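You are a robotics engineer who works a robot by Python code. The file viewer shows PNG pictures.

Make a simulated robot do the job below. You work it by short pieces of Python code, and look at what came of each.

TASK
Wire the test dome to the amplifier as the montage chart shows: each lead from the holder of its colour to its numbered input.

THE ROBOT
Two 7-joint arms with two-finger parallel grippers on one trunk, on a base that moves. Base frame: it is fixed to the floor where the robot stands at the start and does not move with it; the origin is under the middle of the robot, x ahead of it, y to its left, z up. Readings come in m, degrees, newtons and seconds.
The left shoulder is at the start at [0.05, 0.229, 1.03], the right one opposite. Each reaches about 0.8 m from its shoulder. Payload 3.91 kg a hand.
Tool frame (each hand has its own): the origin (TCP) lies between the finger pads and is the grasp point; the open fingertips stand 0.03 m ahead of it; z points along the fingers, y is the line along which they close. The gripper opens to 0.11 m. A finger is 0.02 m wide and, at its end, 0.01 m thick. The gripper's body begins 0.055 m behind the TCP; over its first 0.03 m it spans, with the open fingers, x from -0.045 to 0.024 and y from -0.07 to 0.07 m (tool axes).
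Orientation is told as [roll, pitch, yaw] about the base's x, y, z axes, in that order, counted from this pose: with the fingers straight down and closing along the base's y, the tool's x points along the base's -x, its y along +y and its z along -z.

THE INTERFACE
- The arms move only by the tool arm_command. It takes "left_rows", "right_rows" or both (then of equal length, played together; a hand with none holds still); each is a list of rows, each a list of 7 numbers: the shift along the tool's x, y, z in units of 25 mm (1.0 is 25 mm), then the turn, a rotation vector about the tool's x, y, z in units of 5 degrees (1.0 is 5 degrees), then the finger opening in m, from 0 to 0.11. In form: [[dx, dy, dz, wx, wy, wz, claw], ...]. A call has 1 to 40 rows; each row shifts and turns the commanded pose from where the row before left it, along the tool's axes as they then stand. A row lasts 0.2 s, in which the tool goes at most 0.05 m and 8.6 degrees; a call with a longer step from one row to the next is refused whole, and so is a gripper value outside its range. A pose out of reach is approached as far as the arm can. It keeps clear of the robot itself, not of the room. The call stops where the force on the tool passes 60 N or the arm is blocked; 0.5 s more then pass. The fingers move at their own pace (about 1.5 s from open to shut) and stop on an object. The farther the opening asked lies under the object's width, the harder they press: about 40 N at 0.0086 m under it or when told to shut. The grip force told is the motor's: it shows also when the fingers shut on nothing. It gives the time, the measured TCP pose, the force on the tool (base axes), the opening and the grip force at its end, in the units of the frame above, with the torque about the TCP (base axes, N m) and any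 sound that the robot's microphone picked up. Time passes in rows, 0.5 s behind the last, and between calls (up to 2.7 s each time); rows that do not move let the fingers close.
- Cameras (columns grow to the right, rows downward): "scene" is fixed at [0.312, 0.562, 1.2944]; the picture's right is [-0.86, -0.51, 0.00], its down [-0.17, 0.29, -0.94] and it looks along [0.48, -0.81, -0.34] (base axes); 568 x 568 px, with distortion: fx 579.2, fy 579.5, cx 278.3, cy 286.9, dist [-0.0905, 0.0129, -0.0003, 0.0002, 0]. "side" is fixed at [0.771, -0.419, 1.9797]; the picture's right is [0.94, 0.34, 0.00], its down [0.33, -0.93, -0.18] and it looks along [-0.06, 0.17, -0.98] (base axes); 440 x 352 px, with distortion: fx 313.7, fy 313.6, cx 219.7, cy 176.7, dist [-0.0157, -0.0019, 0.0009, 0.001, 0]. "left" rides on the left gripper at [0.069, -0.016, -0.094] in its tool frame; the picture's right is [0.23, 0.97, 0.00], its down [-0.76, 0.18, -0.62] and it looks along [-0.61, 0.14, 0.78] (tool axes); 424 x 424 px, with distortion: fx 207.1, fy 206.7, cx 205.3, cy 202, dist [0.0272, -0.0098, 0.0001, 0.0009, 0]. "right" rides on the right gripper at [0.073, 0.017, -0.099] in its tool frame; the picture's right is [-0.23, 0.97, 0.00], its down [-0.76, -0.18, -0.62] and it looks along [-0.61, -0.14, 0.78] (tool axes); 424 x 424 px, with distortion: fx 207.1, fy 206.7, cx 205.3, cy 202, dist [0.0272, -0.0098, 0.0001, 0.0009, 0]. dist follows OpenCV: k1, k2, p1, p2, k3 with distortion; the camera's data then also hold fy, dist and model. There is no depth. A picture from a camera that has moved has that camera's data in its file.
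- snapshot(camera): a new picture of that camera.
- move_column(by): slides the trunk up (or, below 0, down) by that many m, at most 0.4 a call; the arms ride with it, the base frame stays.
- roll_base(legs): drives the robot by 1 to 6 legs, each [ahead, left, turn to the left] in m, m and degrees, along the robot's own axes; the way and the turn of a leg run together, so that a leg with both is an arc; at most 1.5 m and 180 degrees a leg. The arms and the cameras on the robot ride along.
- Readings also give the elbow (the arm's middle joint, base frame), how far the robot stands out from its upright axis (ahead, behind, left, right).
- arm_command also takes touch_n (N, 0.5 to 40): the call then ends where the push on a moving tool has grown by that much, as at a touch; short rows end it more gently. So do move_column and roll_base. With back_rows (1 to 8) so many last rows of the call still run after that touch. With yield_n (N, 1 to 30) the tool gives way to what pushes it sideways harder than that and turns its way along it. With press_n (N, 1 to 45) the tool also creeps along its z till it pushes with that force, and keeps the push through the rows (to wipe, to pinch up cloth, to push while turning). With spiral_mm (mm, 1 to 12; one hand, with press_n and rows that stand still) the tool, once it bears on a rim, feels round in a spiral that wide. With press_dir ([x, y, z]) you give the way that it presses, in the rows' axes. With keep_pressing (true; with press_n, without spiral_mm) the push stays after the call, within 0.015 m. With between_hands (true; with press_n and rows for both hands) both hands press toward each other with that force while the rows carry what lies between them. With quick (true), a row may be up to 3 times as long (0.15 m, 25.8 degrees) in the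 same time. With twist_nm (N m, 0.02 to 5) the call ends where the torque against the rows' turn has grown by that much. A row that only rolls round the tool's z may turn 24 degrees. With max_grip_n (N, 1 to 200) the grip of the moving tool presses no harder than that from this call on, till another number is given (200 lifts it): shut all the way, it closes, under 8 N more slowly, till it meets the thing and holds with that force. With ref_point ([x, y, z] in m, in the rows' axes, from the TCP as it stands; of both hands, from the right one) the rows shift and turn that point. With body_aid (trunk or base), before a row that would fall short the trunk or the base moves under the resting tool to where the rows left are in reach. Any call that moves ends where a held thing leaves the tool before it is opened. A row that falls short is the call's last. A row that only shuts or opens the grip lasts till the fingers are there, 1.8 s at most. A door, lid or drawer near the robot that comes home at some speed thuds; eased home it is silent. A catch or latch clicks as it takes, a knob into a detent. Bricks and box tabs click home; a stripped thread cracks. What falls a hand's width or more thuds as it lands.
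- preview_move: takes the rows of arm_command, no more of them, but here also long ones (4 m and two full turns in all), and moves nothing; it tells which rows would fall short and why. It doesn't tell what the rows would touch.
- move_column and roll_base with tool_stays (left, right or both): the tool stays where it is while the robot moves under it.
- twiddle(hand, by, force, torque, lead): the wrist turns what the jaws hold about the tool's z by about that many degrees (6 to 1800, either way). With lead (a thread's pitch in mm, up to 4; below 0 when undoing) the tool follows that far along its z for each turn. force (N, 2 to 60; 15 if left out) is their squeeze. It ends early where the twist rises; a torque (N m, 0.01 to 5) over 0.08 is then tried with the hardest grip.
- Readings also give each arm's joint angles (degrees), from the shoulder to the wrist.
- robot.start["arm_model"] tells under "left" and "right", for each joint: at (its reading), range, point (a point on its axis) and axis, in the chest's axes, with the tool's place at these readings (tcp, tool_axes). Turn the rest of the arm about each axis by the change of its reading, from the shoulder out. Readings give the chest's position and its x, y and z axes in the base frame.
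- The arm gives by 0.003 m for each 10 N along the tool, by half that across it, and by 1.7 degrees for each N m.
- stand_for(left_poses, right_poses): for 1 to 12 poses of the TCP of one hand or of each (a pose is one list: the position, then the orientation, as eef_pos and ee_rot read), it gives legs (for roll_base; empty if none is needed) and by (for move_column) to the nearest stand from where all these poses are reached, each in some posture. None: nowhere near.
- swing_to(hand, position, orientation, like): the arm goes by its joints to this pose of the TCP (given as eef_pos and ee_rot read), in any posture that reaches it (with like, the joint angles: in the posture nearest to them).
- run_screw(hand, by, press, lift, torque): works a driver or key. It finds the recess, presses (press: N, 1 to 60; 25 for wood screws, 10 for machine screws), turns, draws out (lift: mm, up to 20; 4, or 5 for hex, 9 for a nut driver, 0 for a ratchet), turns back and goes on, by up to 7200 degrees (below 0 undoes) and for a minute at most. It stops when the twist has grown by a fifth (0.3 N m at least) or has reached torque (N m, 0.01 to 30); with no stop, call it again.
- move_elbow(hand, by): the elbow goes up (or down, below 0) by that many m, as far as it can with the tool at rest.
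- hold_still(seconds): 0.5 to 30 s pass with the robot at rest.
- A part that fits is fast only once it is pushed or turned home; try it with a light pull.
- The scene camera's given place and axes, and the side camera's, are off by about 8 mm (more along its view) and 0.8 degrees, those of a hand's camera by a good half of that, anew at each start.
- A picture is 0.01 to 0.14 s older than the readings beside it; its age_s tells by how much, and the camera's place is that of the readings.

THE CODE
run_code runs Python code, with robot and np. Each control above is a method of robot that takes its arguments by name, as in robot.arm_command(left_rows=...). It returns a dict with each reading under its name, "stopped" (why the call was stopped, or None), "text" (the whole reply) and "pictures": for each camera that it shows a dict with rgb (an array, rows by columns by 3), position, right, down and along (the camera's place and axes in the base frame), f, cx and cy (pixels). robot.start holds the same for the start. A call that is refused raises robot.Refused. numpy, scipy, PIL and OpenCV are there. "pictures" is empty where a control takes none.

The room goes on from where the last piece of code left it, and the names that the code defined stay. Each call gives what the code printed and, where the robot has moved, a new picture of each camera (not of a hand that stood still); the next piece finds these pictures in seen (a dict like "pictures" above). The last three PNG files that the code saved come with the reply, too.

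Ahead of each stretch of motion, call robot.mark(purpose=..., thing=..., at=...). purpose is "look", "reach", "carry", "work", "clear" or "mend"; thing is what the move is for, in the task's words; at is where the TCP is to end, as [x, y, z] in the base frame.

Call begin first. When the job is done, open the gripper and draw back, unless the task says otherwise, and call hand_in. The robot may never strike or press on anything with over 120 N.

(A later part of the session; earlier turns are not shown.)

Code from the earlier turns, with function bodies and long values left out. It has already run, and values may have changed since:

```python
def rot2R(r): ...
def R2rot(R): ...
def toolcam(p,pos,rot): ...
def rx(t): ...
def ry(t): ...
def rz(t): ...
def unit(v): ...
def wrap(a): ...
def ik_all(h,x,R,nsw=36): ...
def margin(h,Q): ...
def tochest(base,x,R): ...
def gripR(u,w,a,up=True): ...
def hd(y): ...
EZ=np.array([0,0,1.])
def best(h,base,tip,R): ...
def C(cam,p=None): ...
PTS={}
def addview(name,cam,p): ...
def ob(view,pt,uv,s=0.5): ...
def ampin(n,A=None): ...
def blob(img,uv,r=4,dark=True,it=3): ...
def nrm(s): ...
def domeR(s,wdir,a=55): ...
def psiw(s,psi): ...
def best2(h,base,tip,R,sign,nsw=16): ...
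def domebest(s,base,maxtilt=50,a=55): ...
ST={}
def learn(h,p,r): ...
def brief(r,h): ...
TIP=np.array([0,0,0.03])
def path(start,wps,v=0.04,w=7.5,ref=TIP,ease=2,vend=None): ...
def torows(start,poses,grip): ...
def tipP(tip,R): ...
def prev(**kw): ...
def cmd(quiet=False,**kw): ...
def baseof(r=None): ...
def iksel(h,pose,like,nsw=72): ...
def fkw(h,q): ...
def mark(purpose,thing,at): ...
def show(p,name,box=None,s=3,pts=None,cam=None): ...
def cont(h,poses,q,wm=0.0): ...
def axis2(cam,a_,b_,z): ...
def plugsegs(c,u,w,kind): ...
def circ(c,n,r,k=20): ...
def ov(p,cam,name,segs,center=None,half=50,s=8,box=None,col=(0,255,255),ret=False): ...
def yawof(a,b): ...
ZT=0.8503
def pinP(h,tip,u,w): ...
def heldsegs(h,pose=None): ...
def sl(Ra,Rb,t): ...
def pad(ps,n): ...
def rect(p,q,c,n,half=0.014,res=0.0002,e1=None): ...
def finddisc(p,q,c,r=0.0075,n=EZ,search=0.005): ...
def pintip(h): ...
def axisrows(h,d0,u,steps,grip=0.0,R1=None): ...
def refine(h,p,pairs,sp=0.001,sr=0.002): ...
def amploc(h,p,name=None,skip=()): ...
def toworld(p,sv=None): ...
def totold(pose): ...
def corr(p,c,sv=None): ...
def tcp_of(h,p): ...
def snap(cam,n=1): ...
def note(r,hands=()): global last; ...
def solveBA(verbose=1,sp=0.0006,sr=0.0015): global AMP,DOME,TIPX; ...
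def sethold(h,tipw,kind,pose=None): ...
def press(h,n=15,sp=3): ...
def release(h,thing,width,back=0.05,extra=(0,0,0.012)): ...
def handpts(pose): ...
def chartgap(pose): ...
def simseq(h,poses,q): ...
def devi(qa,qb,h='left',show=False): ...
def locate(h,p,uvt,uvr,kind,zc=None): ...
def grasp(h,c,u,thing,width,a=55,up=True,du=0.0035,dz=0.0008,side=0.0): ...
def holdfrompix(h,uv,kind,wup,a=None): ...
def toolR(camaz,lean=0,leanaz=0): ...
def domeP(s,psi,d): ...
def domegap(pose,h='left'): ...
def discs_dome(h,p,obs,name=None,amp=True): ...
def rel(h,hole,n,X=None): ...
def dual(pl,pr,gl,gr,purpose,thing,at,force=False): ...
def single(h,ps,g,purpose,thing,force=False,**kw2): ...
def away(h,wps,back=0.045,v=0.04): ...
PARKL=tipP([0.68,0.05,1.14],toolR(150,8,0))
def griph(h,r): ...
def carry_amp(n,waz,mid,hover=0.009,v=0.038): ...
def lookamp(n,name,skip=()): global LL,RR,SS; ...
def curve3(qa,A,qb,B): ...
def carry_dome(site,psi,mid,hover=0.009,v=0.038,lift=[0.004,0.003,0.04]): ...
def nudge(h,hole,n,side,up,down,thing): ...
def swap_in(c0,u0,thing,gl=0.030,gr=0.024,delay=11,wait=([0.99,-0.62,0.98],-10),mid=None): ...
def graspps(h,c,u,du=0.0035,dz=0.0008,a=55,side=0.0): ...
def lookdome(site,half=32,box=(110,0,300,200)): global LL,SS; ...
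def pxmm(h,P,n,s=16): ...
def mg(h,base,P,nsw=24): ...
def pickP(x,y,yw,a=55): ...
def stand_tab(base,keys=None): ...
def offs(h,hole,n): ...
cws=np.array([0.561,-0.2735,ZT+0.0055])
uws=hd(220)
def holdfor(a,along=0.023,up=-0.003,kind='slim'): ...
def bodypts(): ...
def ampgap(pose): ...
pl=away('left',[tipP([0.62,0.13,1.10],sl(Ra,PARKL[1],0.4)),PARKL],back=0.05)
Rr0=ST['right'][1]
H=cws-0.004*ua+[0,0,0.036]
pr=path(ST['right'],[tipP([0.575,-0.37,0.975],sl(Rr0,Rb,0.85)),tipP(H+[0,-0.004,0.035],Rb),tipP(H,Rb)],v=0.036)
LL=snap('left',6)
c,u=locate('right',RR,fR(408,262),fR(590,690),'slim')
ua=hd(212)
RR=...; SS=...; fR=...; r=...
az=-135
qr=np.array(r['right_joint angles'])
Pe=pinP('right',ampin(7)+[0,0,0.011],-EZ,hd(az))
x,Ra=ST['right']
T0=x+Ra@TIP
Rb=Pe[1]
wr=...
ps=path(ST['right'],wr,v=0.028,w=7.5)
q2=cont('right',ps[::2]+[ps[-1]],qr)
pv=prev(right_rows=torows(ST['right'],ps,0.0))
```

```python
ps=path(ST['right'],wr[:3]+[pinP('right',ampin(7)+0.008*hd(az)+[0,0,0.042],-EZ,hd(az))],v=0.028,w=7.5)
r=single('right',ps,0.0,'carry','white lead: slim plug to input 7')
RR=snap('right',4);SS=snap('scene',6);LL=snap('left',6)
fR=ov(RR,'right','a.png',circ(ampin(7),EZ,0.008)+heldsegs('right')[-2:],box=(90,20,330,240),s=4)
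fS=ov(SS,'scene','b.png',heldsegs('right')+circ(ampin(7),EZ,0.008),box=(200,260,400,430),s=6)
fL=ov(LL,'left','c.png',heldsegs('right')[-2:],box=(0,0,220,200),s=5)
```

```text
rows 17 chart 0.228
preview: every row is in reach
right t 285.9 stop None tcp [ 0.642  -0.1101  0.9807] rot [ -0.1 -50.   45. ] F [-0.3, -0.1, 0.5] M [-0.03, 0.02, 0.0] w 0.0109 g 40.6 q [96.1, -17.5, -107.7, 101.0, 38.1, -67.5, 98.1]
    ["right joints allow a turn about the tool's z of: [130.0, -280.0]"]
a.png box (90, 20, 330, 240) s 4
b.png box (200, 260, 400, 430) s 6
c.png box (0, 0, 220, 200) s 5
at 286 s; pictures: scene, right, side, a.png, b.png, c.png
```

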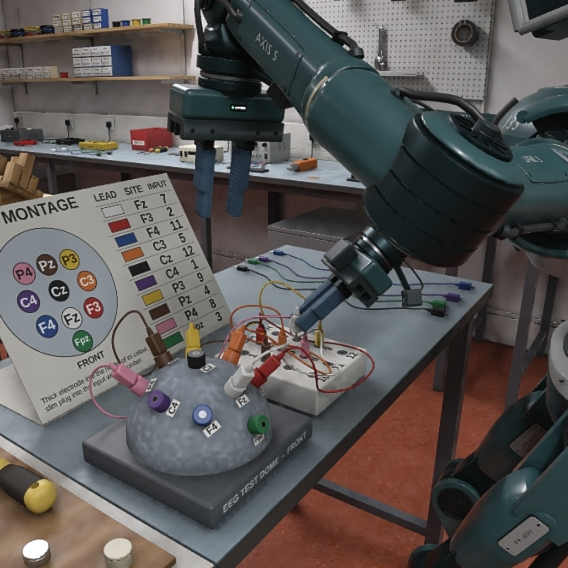

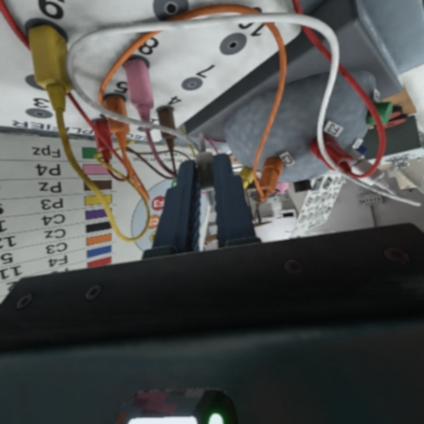

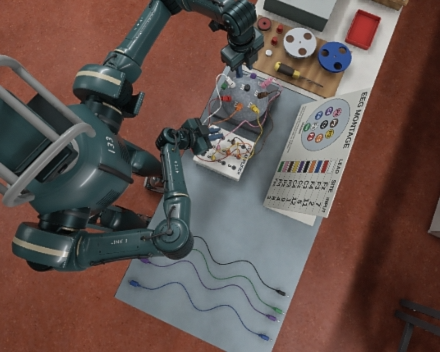

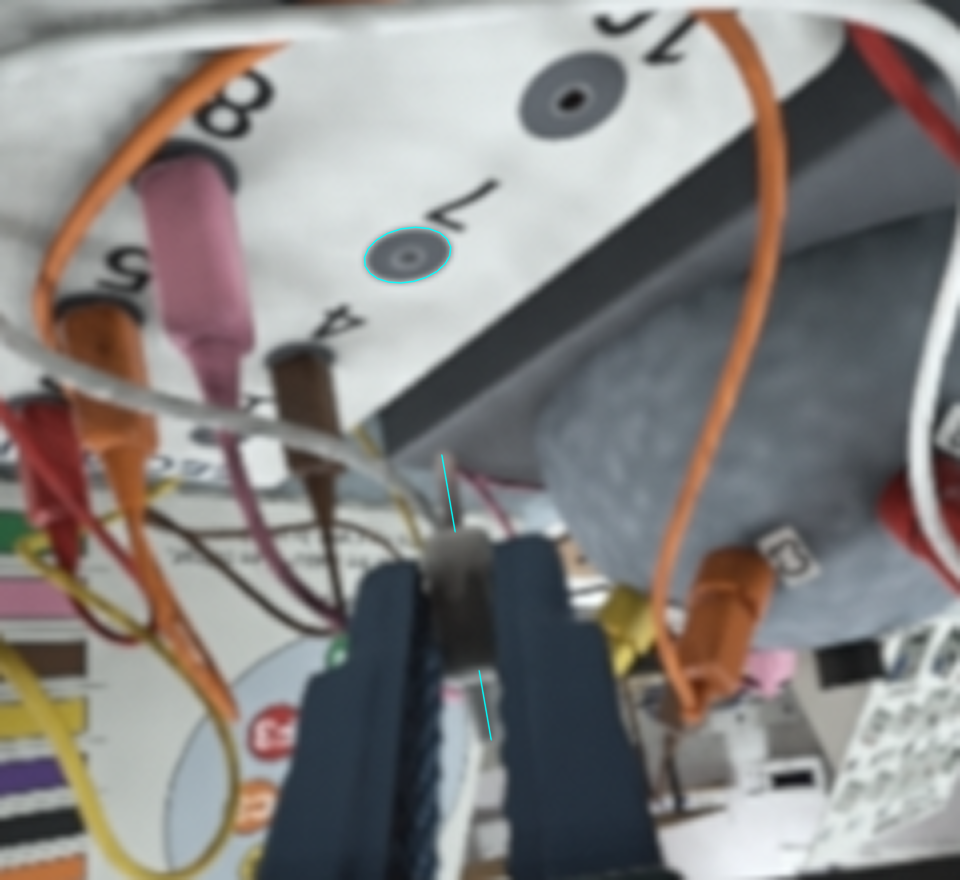

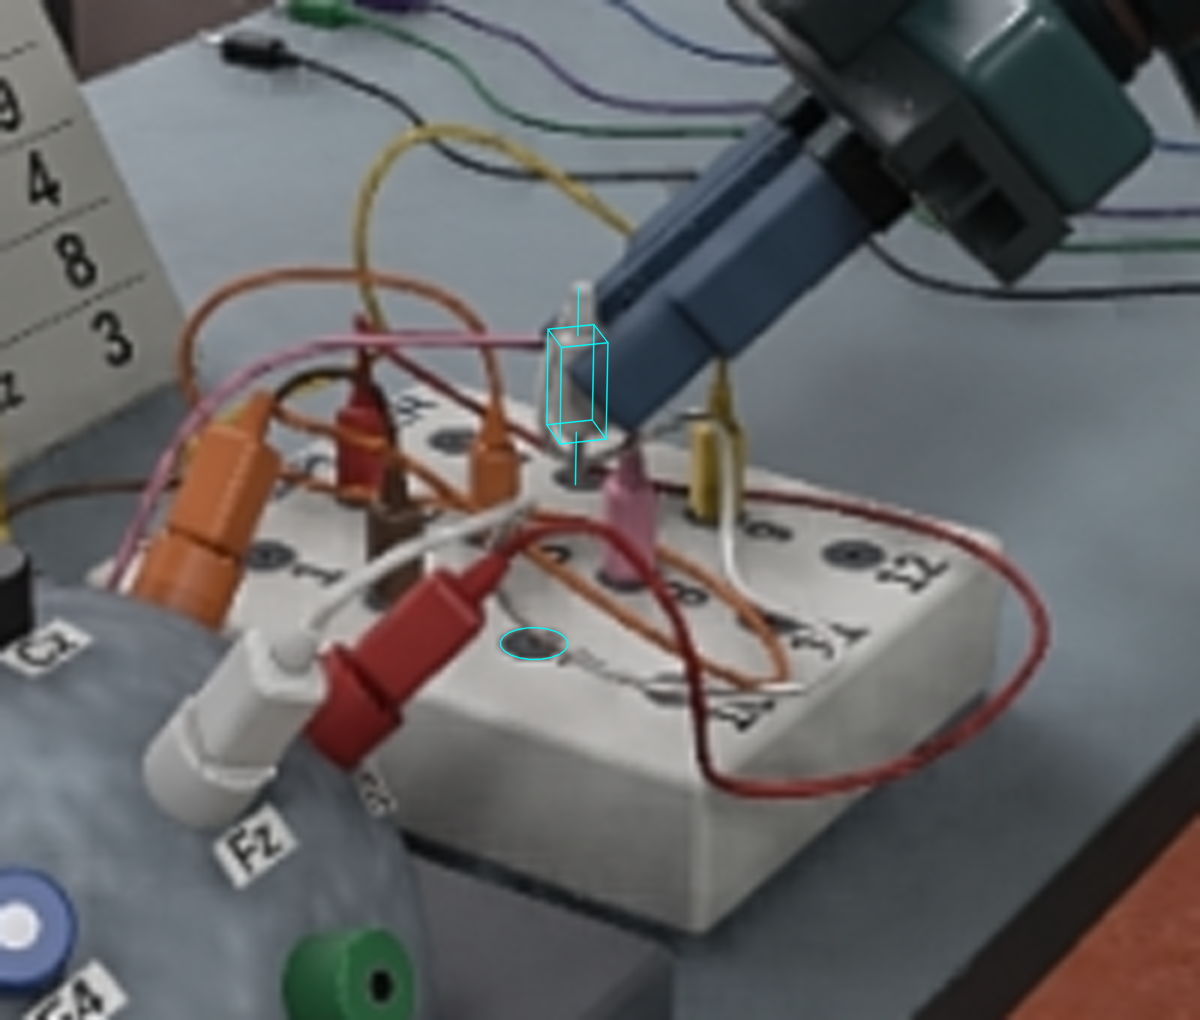

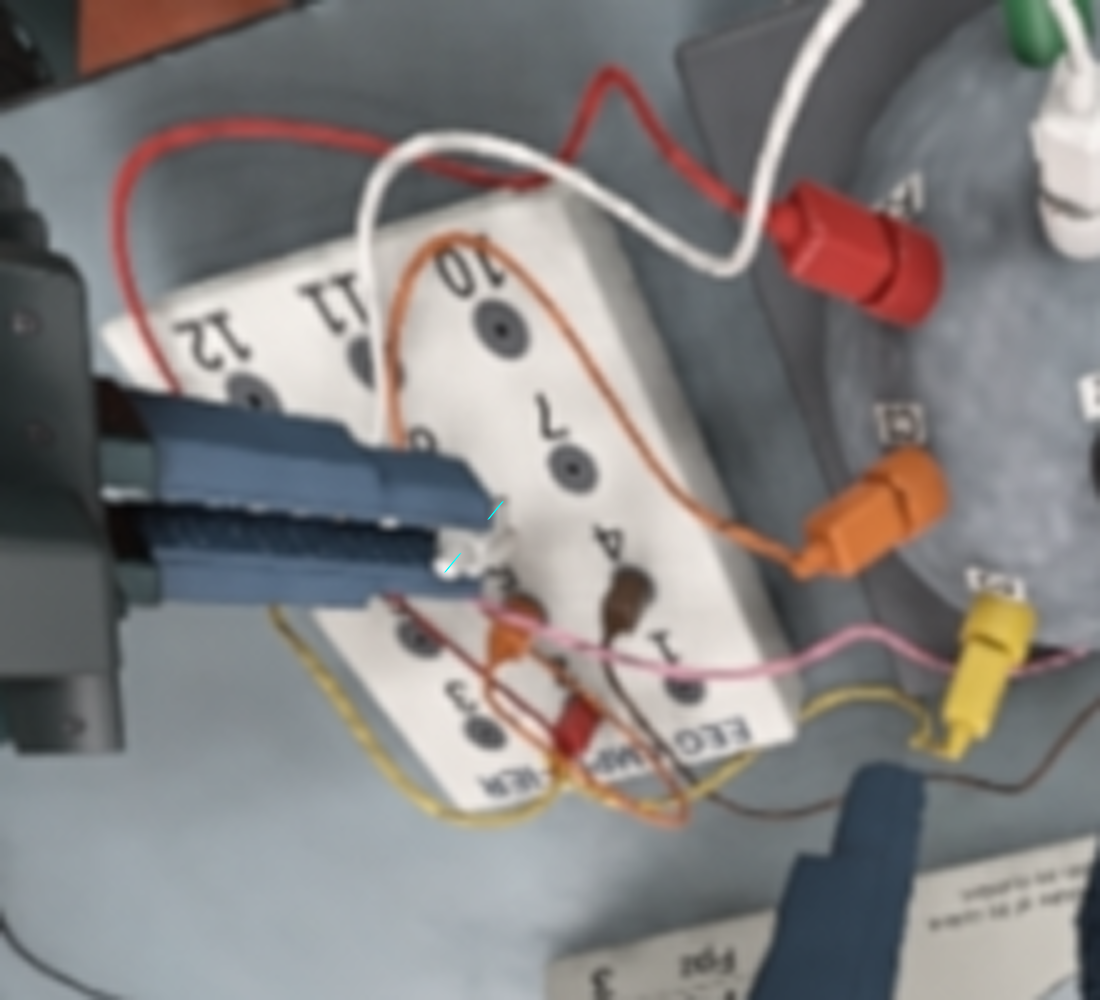

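```python
RR=snap('right',10);SS=snap('scene',12)
fR=ov(RR,'right','a.png',heldsegs('right')[-2:],box=(120,90,240,220),s=8)
fS=ov(SS,'scene','b.png',heldsegs('right')[-2:],box=(275,295,335,355),s=16)
show(SS,'c.png',box=(275,295,335,355),s=16)
```

```text
a.png box (120, 90, 240, 220) s 8
b.png box (275, 295, 335, 355) s 16
at 286 s; pictures: a.png, b.png, c.png
```

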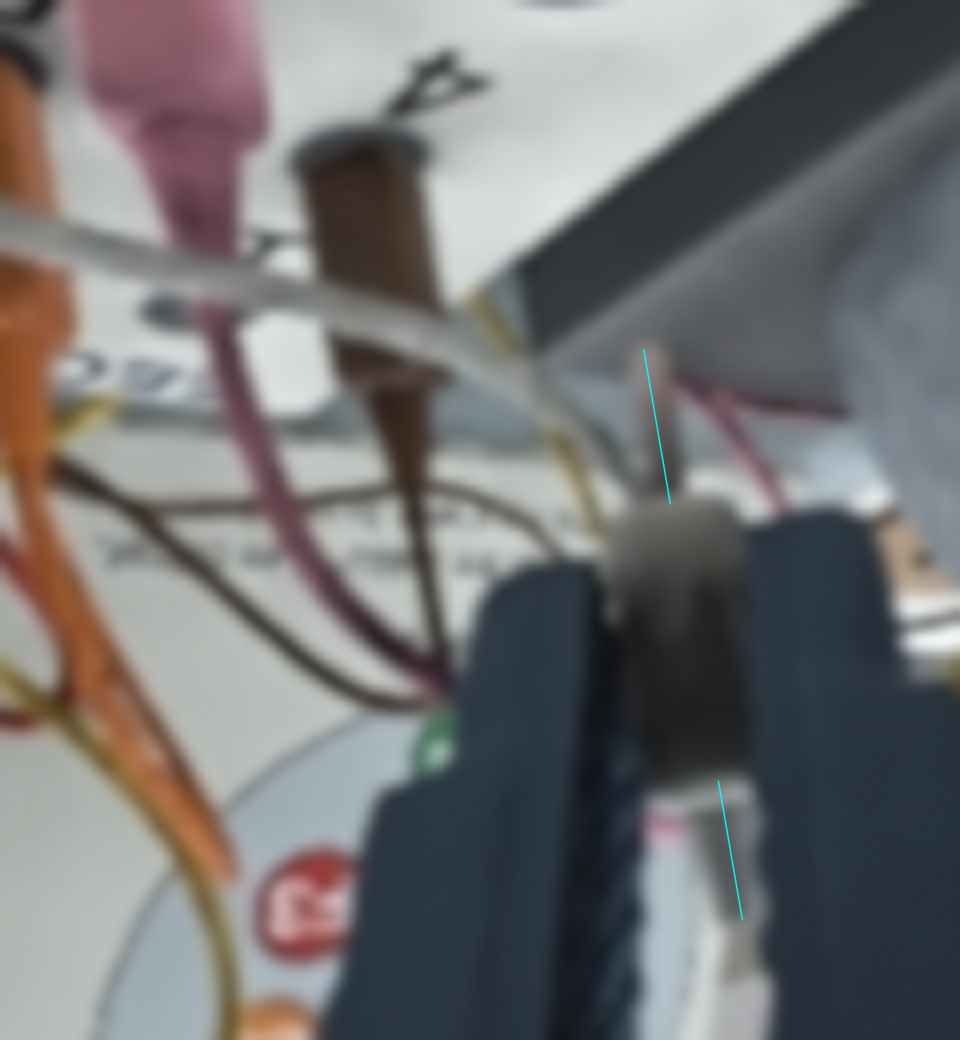

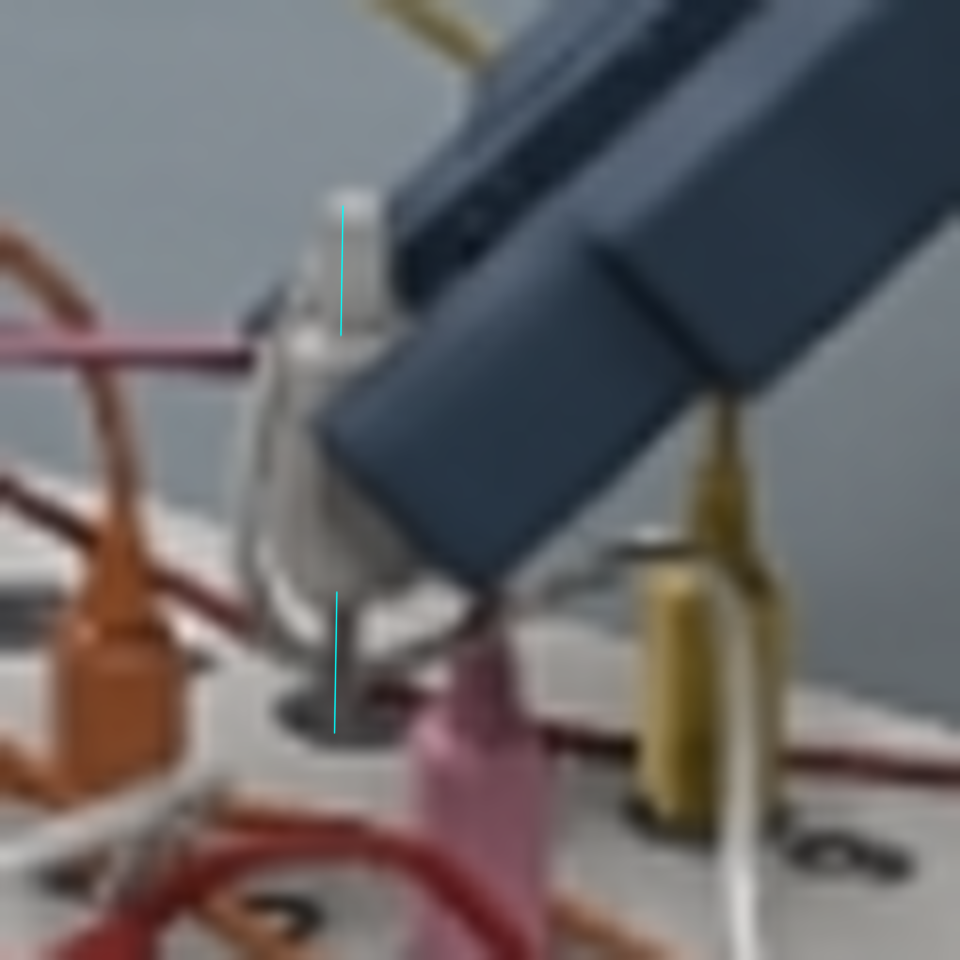

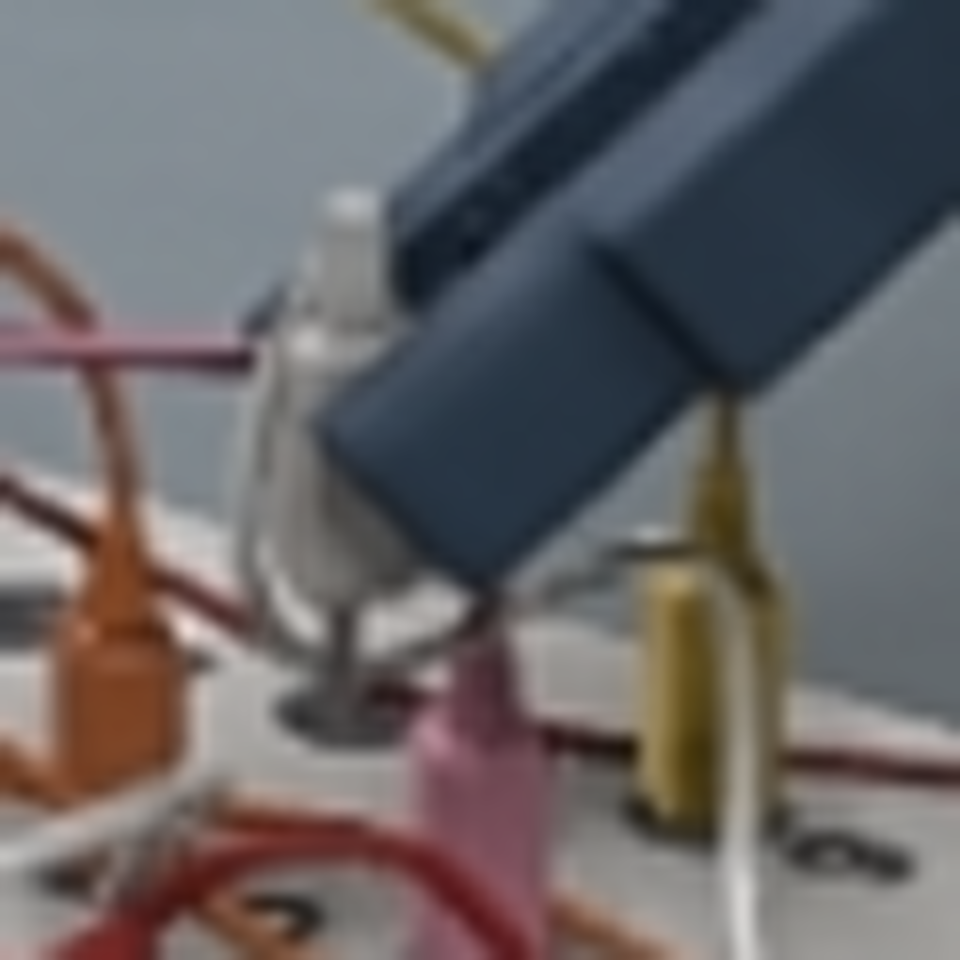

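```python
p2=amploc('right',RR,None)
ps=path(ST['right'],[pinP('right',ampin(7)+0.002*hd(az)+[0,0,0.022],-EZ,hd(az)),pinP('right',ampin(7)+[0,0,0.008],-EZ,hd(az))],v=0.014,ease=1)
r=single('right',ps,0.0,'carry','white lead: slim plug to input 7')
p2,fR,fS,fL=lookamp(7,None)
```

```text
discs [3, 7, 10] corr mm [-0.3 -0.5  1. ] [ 0.    0.02 -0.  ] rms 0.05
rows 4 chart 0.218
preview: every row is in reach
right t 287.2 stop None tcp [ 0.6471 -0.1042  0.9489] rot [  0.1 -50.   44.7] F [-0.3, -0.1, 0.3] M [0.0, 0.01, -0.01] w 0.0109 g 40.5 q [89.5, -17.9, -109.3, 97.3, 33.3, -67.2, 96.1]
    ["right joints allow a turn about the tool's z of: [130.0, -280.0]"]
discs [10] corr mm [-0.3  0.1  0.1] [-0.   -0.01 -0.  ] rms 0.01
side -1.2 up(w) 1.5 height 8.8, tilt 0.2
a.png box (130, 70, 290, 230) s 6
b.png box (243, 309, 333, 399) s 11
c.png box (0, 20, 200, 210) s 5
at 287 s; pictures: scene, right, side, a.png, b.png, c.png
```

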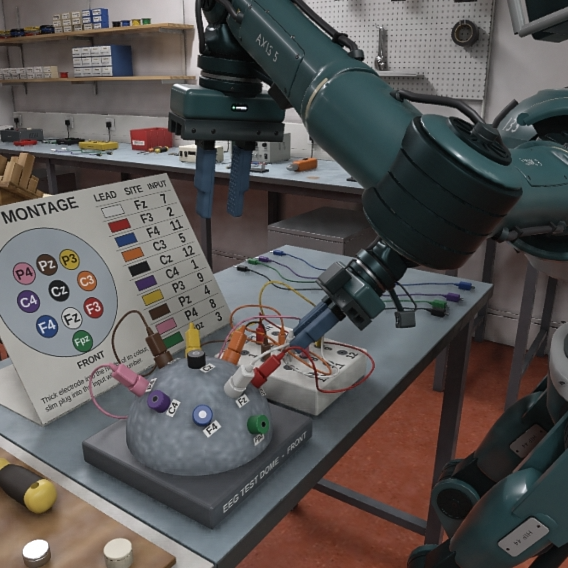

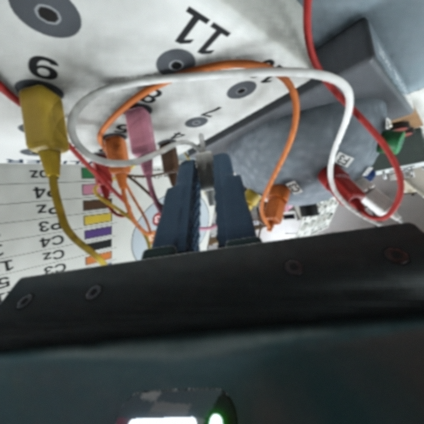

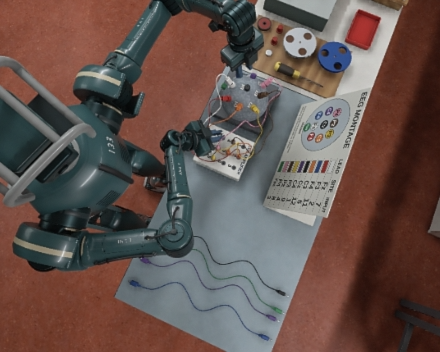

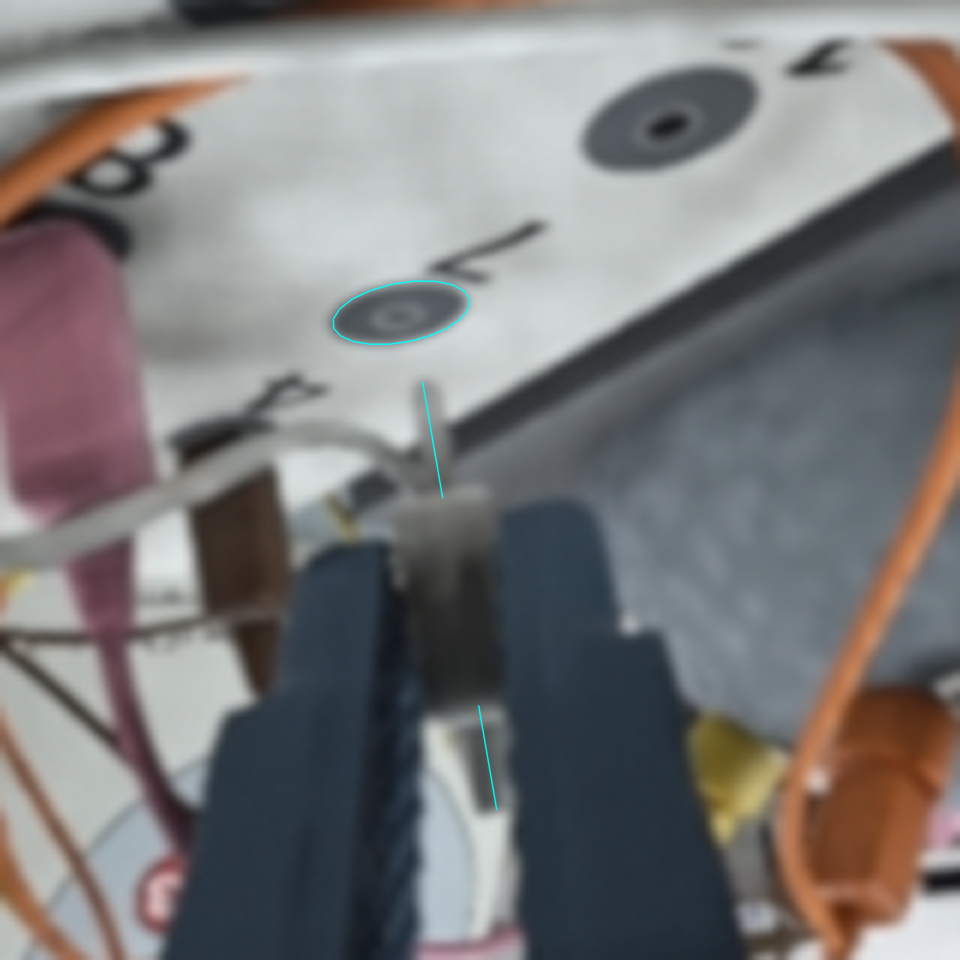

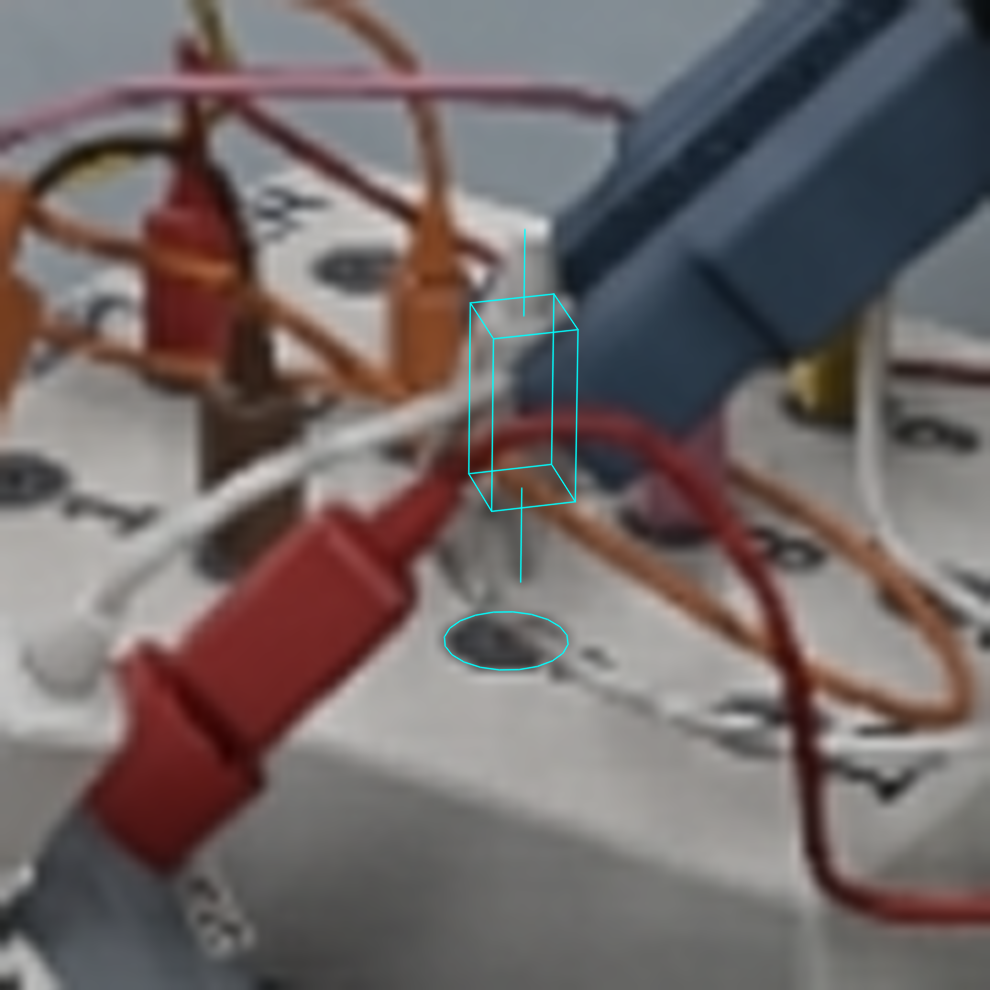

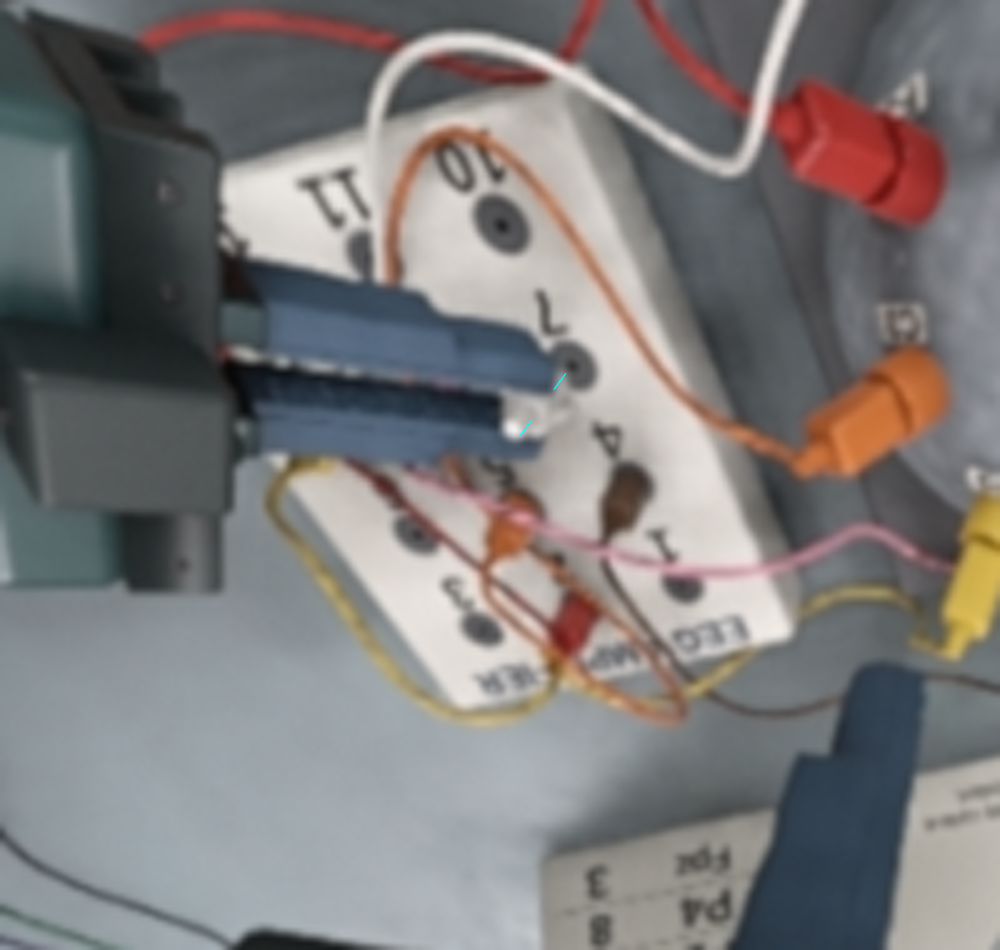

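```python
Pe=pinP('right',ampin(7)+[0,0,0.006]+0.0004*np.cross(hd(az),-EZ),-EZ,hd(-140))
mark('work','white lead: slim plug into input 7',Pe[0]-[0,0,0.02])
rows=torows(ST['right'],[Pe],0.0);pv=prev(right_rows=rows)
r=cmd(right_rows=rows)
RR=snap('right',4);p2=amploc('right',RR,None);print(rel('right',ampin(7),EZ))
fR=ov(p2,'right','a.png',circ(ampin(7),EZ,0.008)+heldsegs('right')[-2:],box=(120,90,250,200),s=7)
```

```text
preview: every row is in reach
right t 287.9 stop None tcp [ 0.6492 -0.103   0.9457] rot [  0.  -50.   40.3] F [0.1, 0.0, 0.3] M [-0.01, 0.02, 0.02] w 0.0109 g 40.6 q [87.3, -19.3, -107.3, 95.6, 33.3, -72.5, 96.6]
    ["right joints allow a turn about the tool's z of: [120.0, -280.0]"]
discs [10] corr mm [0.6 0.7 0.3] [-0.02  0.01  0.01] rms 0.02
side 0.4 up(w) -1.2 height 6.4, tilt 0.2
a.png box (120, 90, 250, 200) s 7
at 288 s; pictures: scene, right, side, a.png
```

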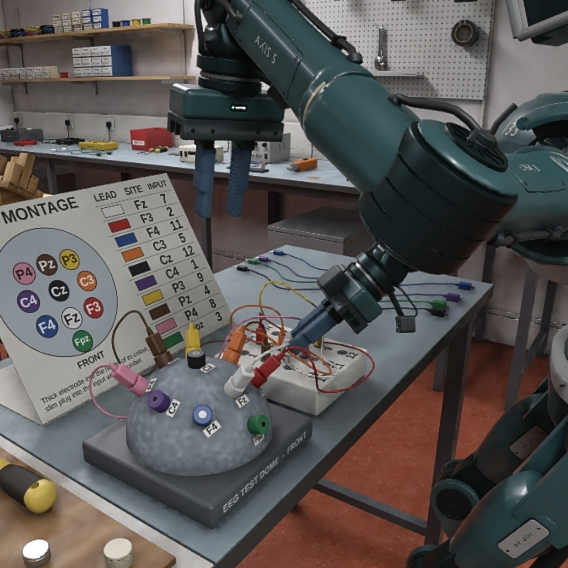

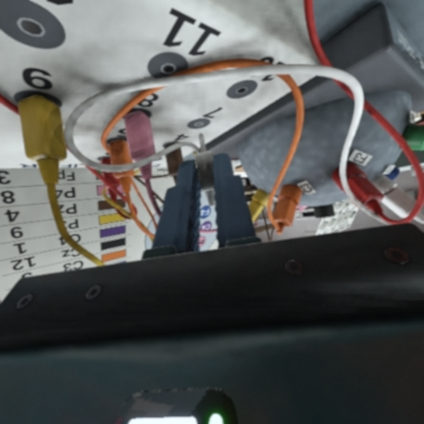

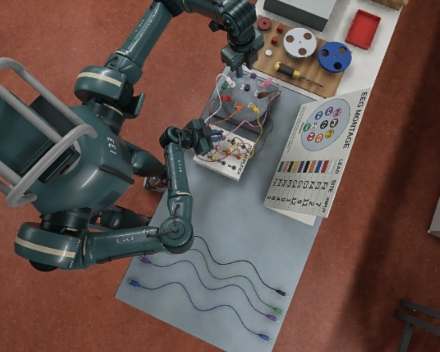

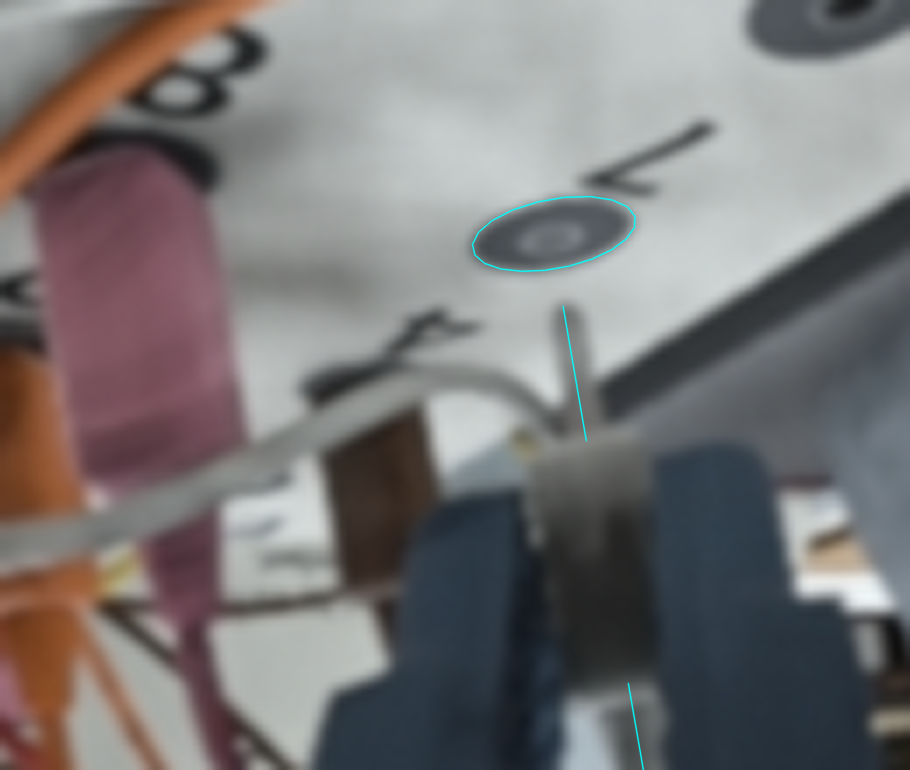

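```python
r=press('right',15,3)
print(rel('right',ampin(7),EZ))
RR=snap('right',4)
fR=ov(RR,'right','a.png',circ(ampin(7),EZ,0.008),box=(90,80,290,230),s=5)
```

```text
right t 292.8 stop stopped in row 2 (right hand): it sank and bears again, or is held from two sides; the commanded pose is now the measured one tcp [ 0.6465 -0.1036  0.9269] rot [ -1.2 -53.1  40.5] F [-0.5, -1.8, 3.5] M [-0.05, -0.02, -0.03] w 0.0109 g 39.5 q [84.1, -20.3, -111.0, 94.9, 26.7, -73.7, 100.0]
    ["right joints allow a turn about the tool's z of: [120.0, -280.0]", 'the right tool went since the first touch: [-0.0018, -0.0007, -0.0056]', 'heard: snap', 'stopped in row 2 (right hand): it sank and bears again, or is held from two sides; the commanded pose is now the measured one']
side 0.5 up(w) -0.7 height -11.8, tilt 3.3
a.png box (90, 80, 290, 230) s 5
at 293 s; pictures: scene, right, side, a.png
```

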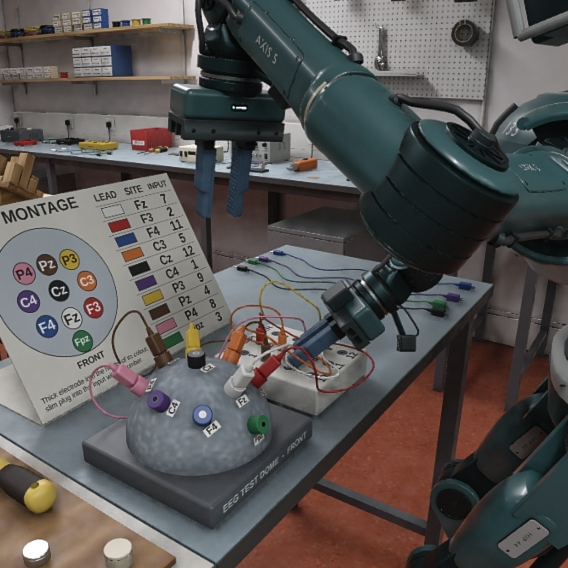

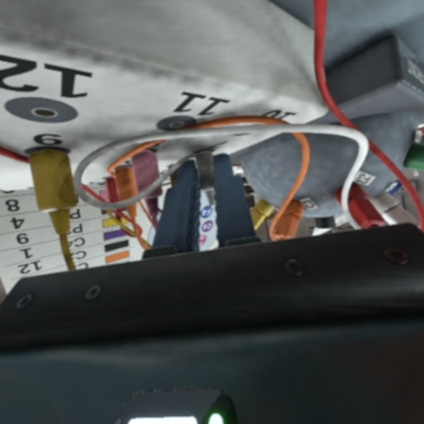

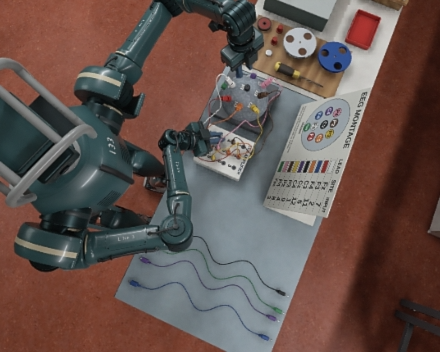

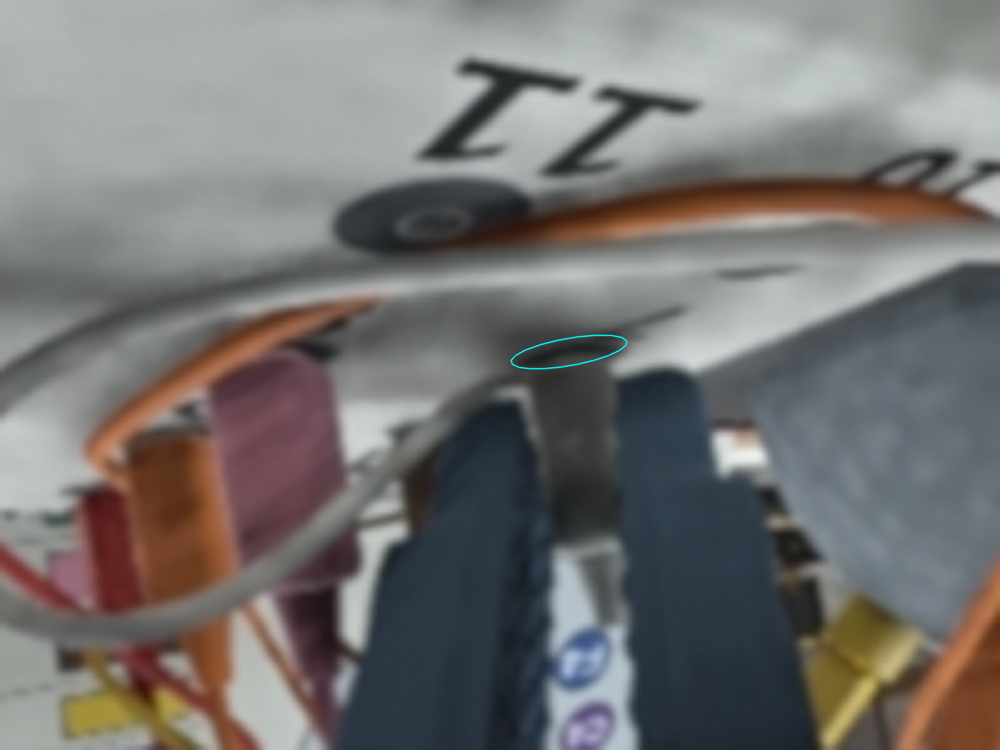

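```python
ck=PTS['blackF'].copy();ck[2]=ZT+0.0055;uk=hd(-5);Rr=gripR(uk,EZ,55);Rr0=ST['right'][1];H=ck-0.012*uk+[0,0,0.032]
pr=away('right',[tipP([0.645,-0.235,1.01],sl(Rr0,Rr,0.18)),tipP([0.86,-0.44,1.01],sl(Rr0,Rr,0.68)),tipP(H+[-0.03,0.005,0.04],Rr),tipP(H,Rr)],v=0.042,back=0.05)
g=[0.017]*5+[0.024]*(len(pr)-5)
r=single('right',pr,g,'reach','black lead: slim plug')
RR=snap('right',6)
fR=ov(RR,'right','a.png',plugsegs(ck,uk,EZ,'slim'),box=(150,110,270,240),s=8)
LL=snap('left',6);show(LL,'b.png',box=(0,0,220,200),s=5)
SS=snap('scene',8);fS=ov(SS,'scene','c.png',plugsegs(ampin(7)+[0,0,0.012],-EZ,hd(-140),'slim')[:-2],box=(220,280,390,420),s=7)
```

```text
rows 25 chart 0.179
preview: every row is in reach
right t 298.4 stop None tcp [ 1.0017 -0.5203  0.9014] rot [ -0.1  54.7 175. ] F [-0.3, -0.2, 0.1] M [-0.01, -0.02, 0.0] w 0.0238 g 0.1 q [92.8, 27.5, -125.2, 80.8, 29.3, -48.6, -74.6]
    ["right joints allow a turn about the tool's z of: [350.0, -110.0]"]
a.png box (150, 110, 270, 240) s 8
c.png box (220, 280, 390, 420) s 7
at 298 s; pictures: scene, right, side, a.png, b.png, c.png
```

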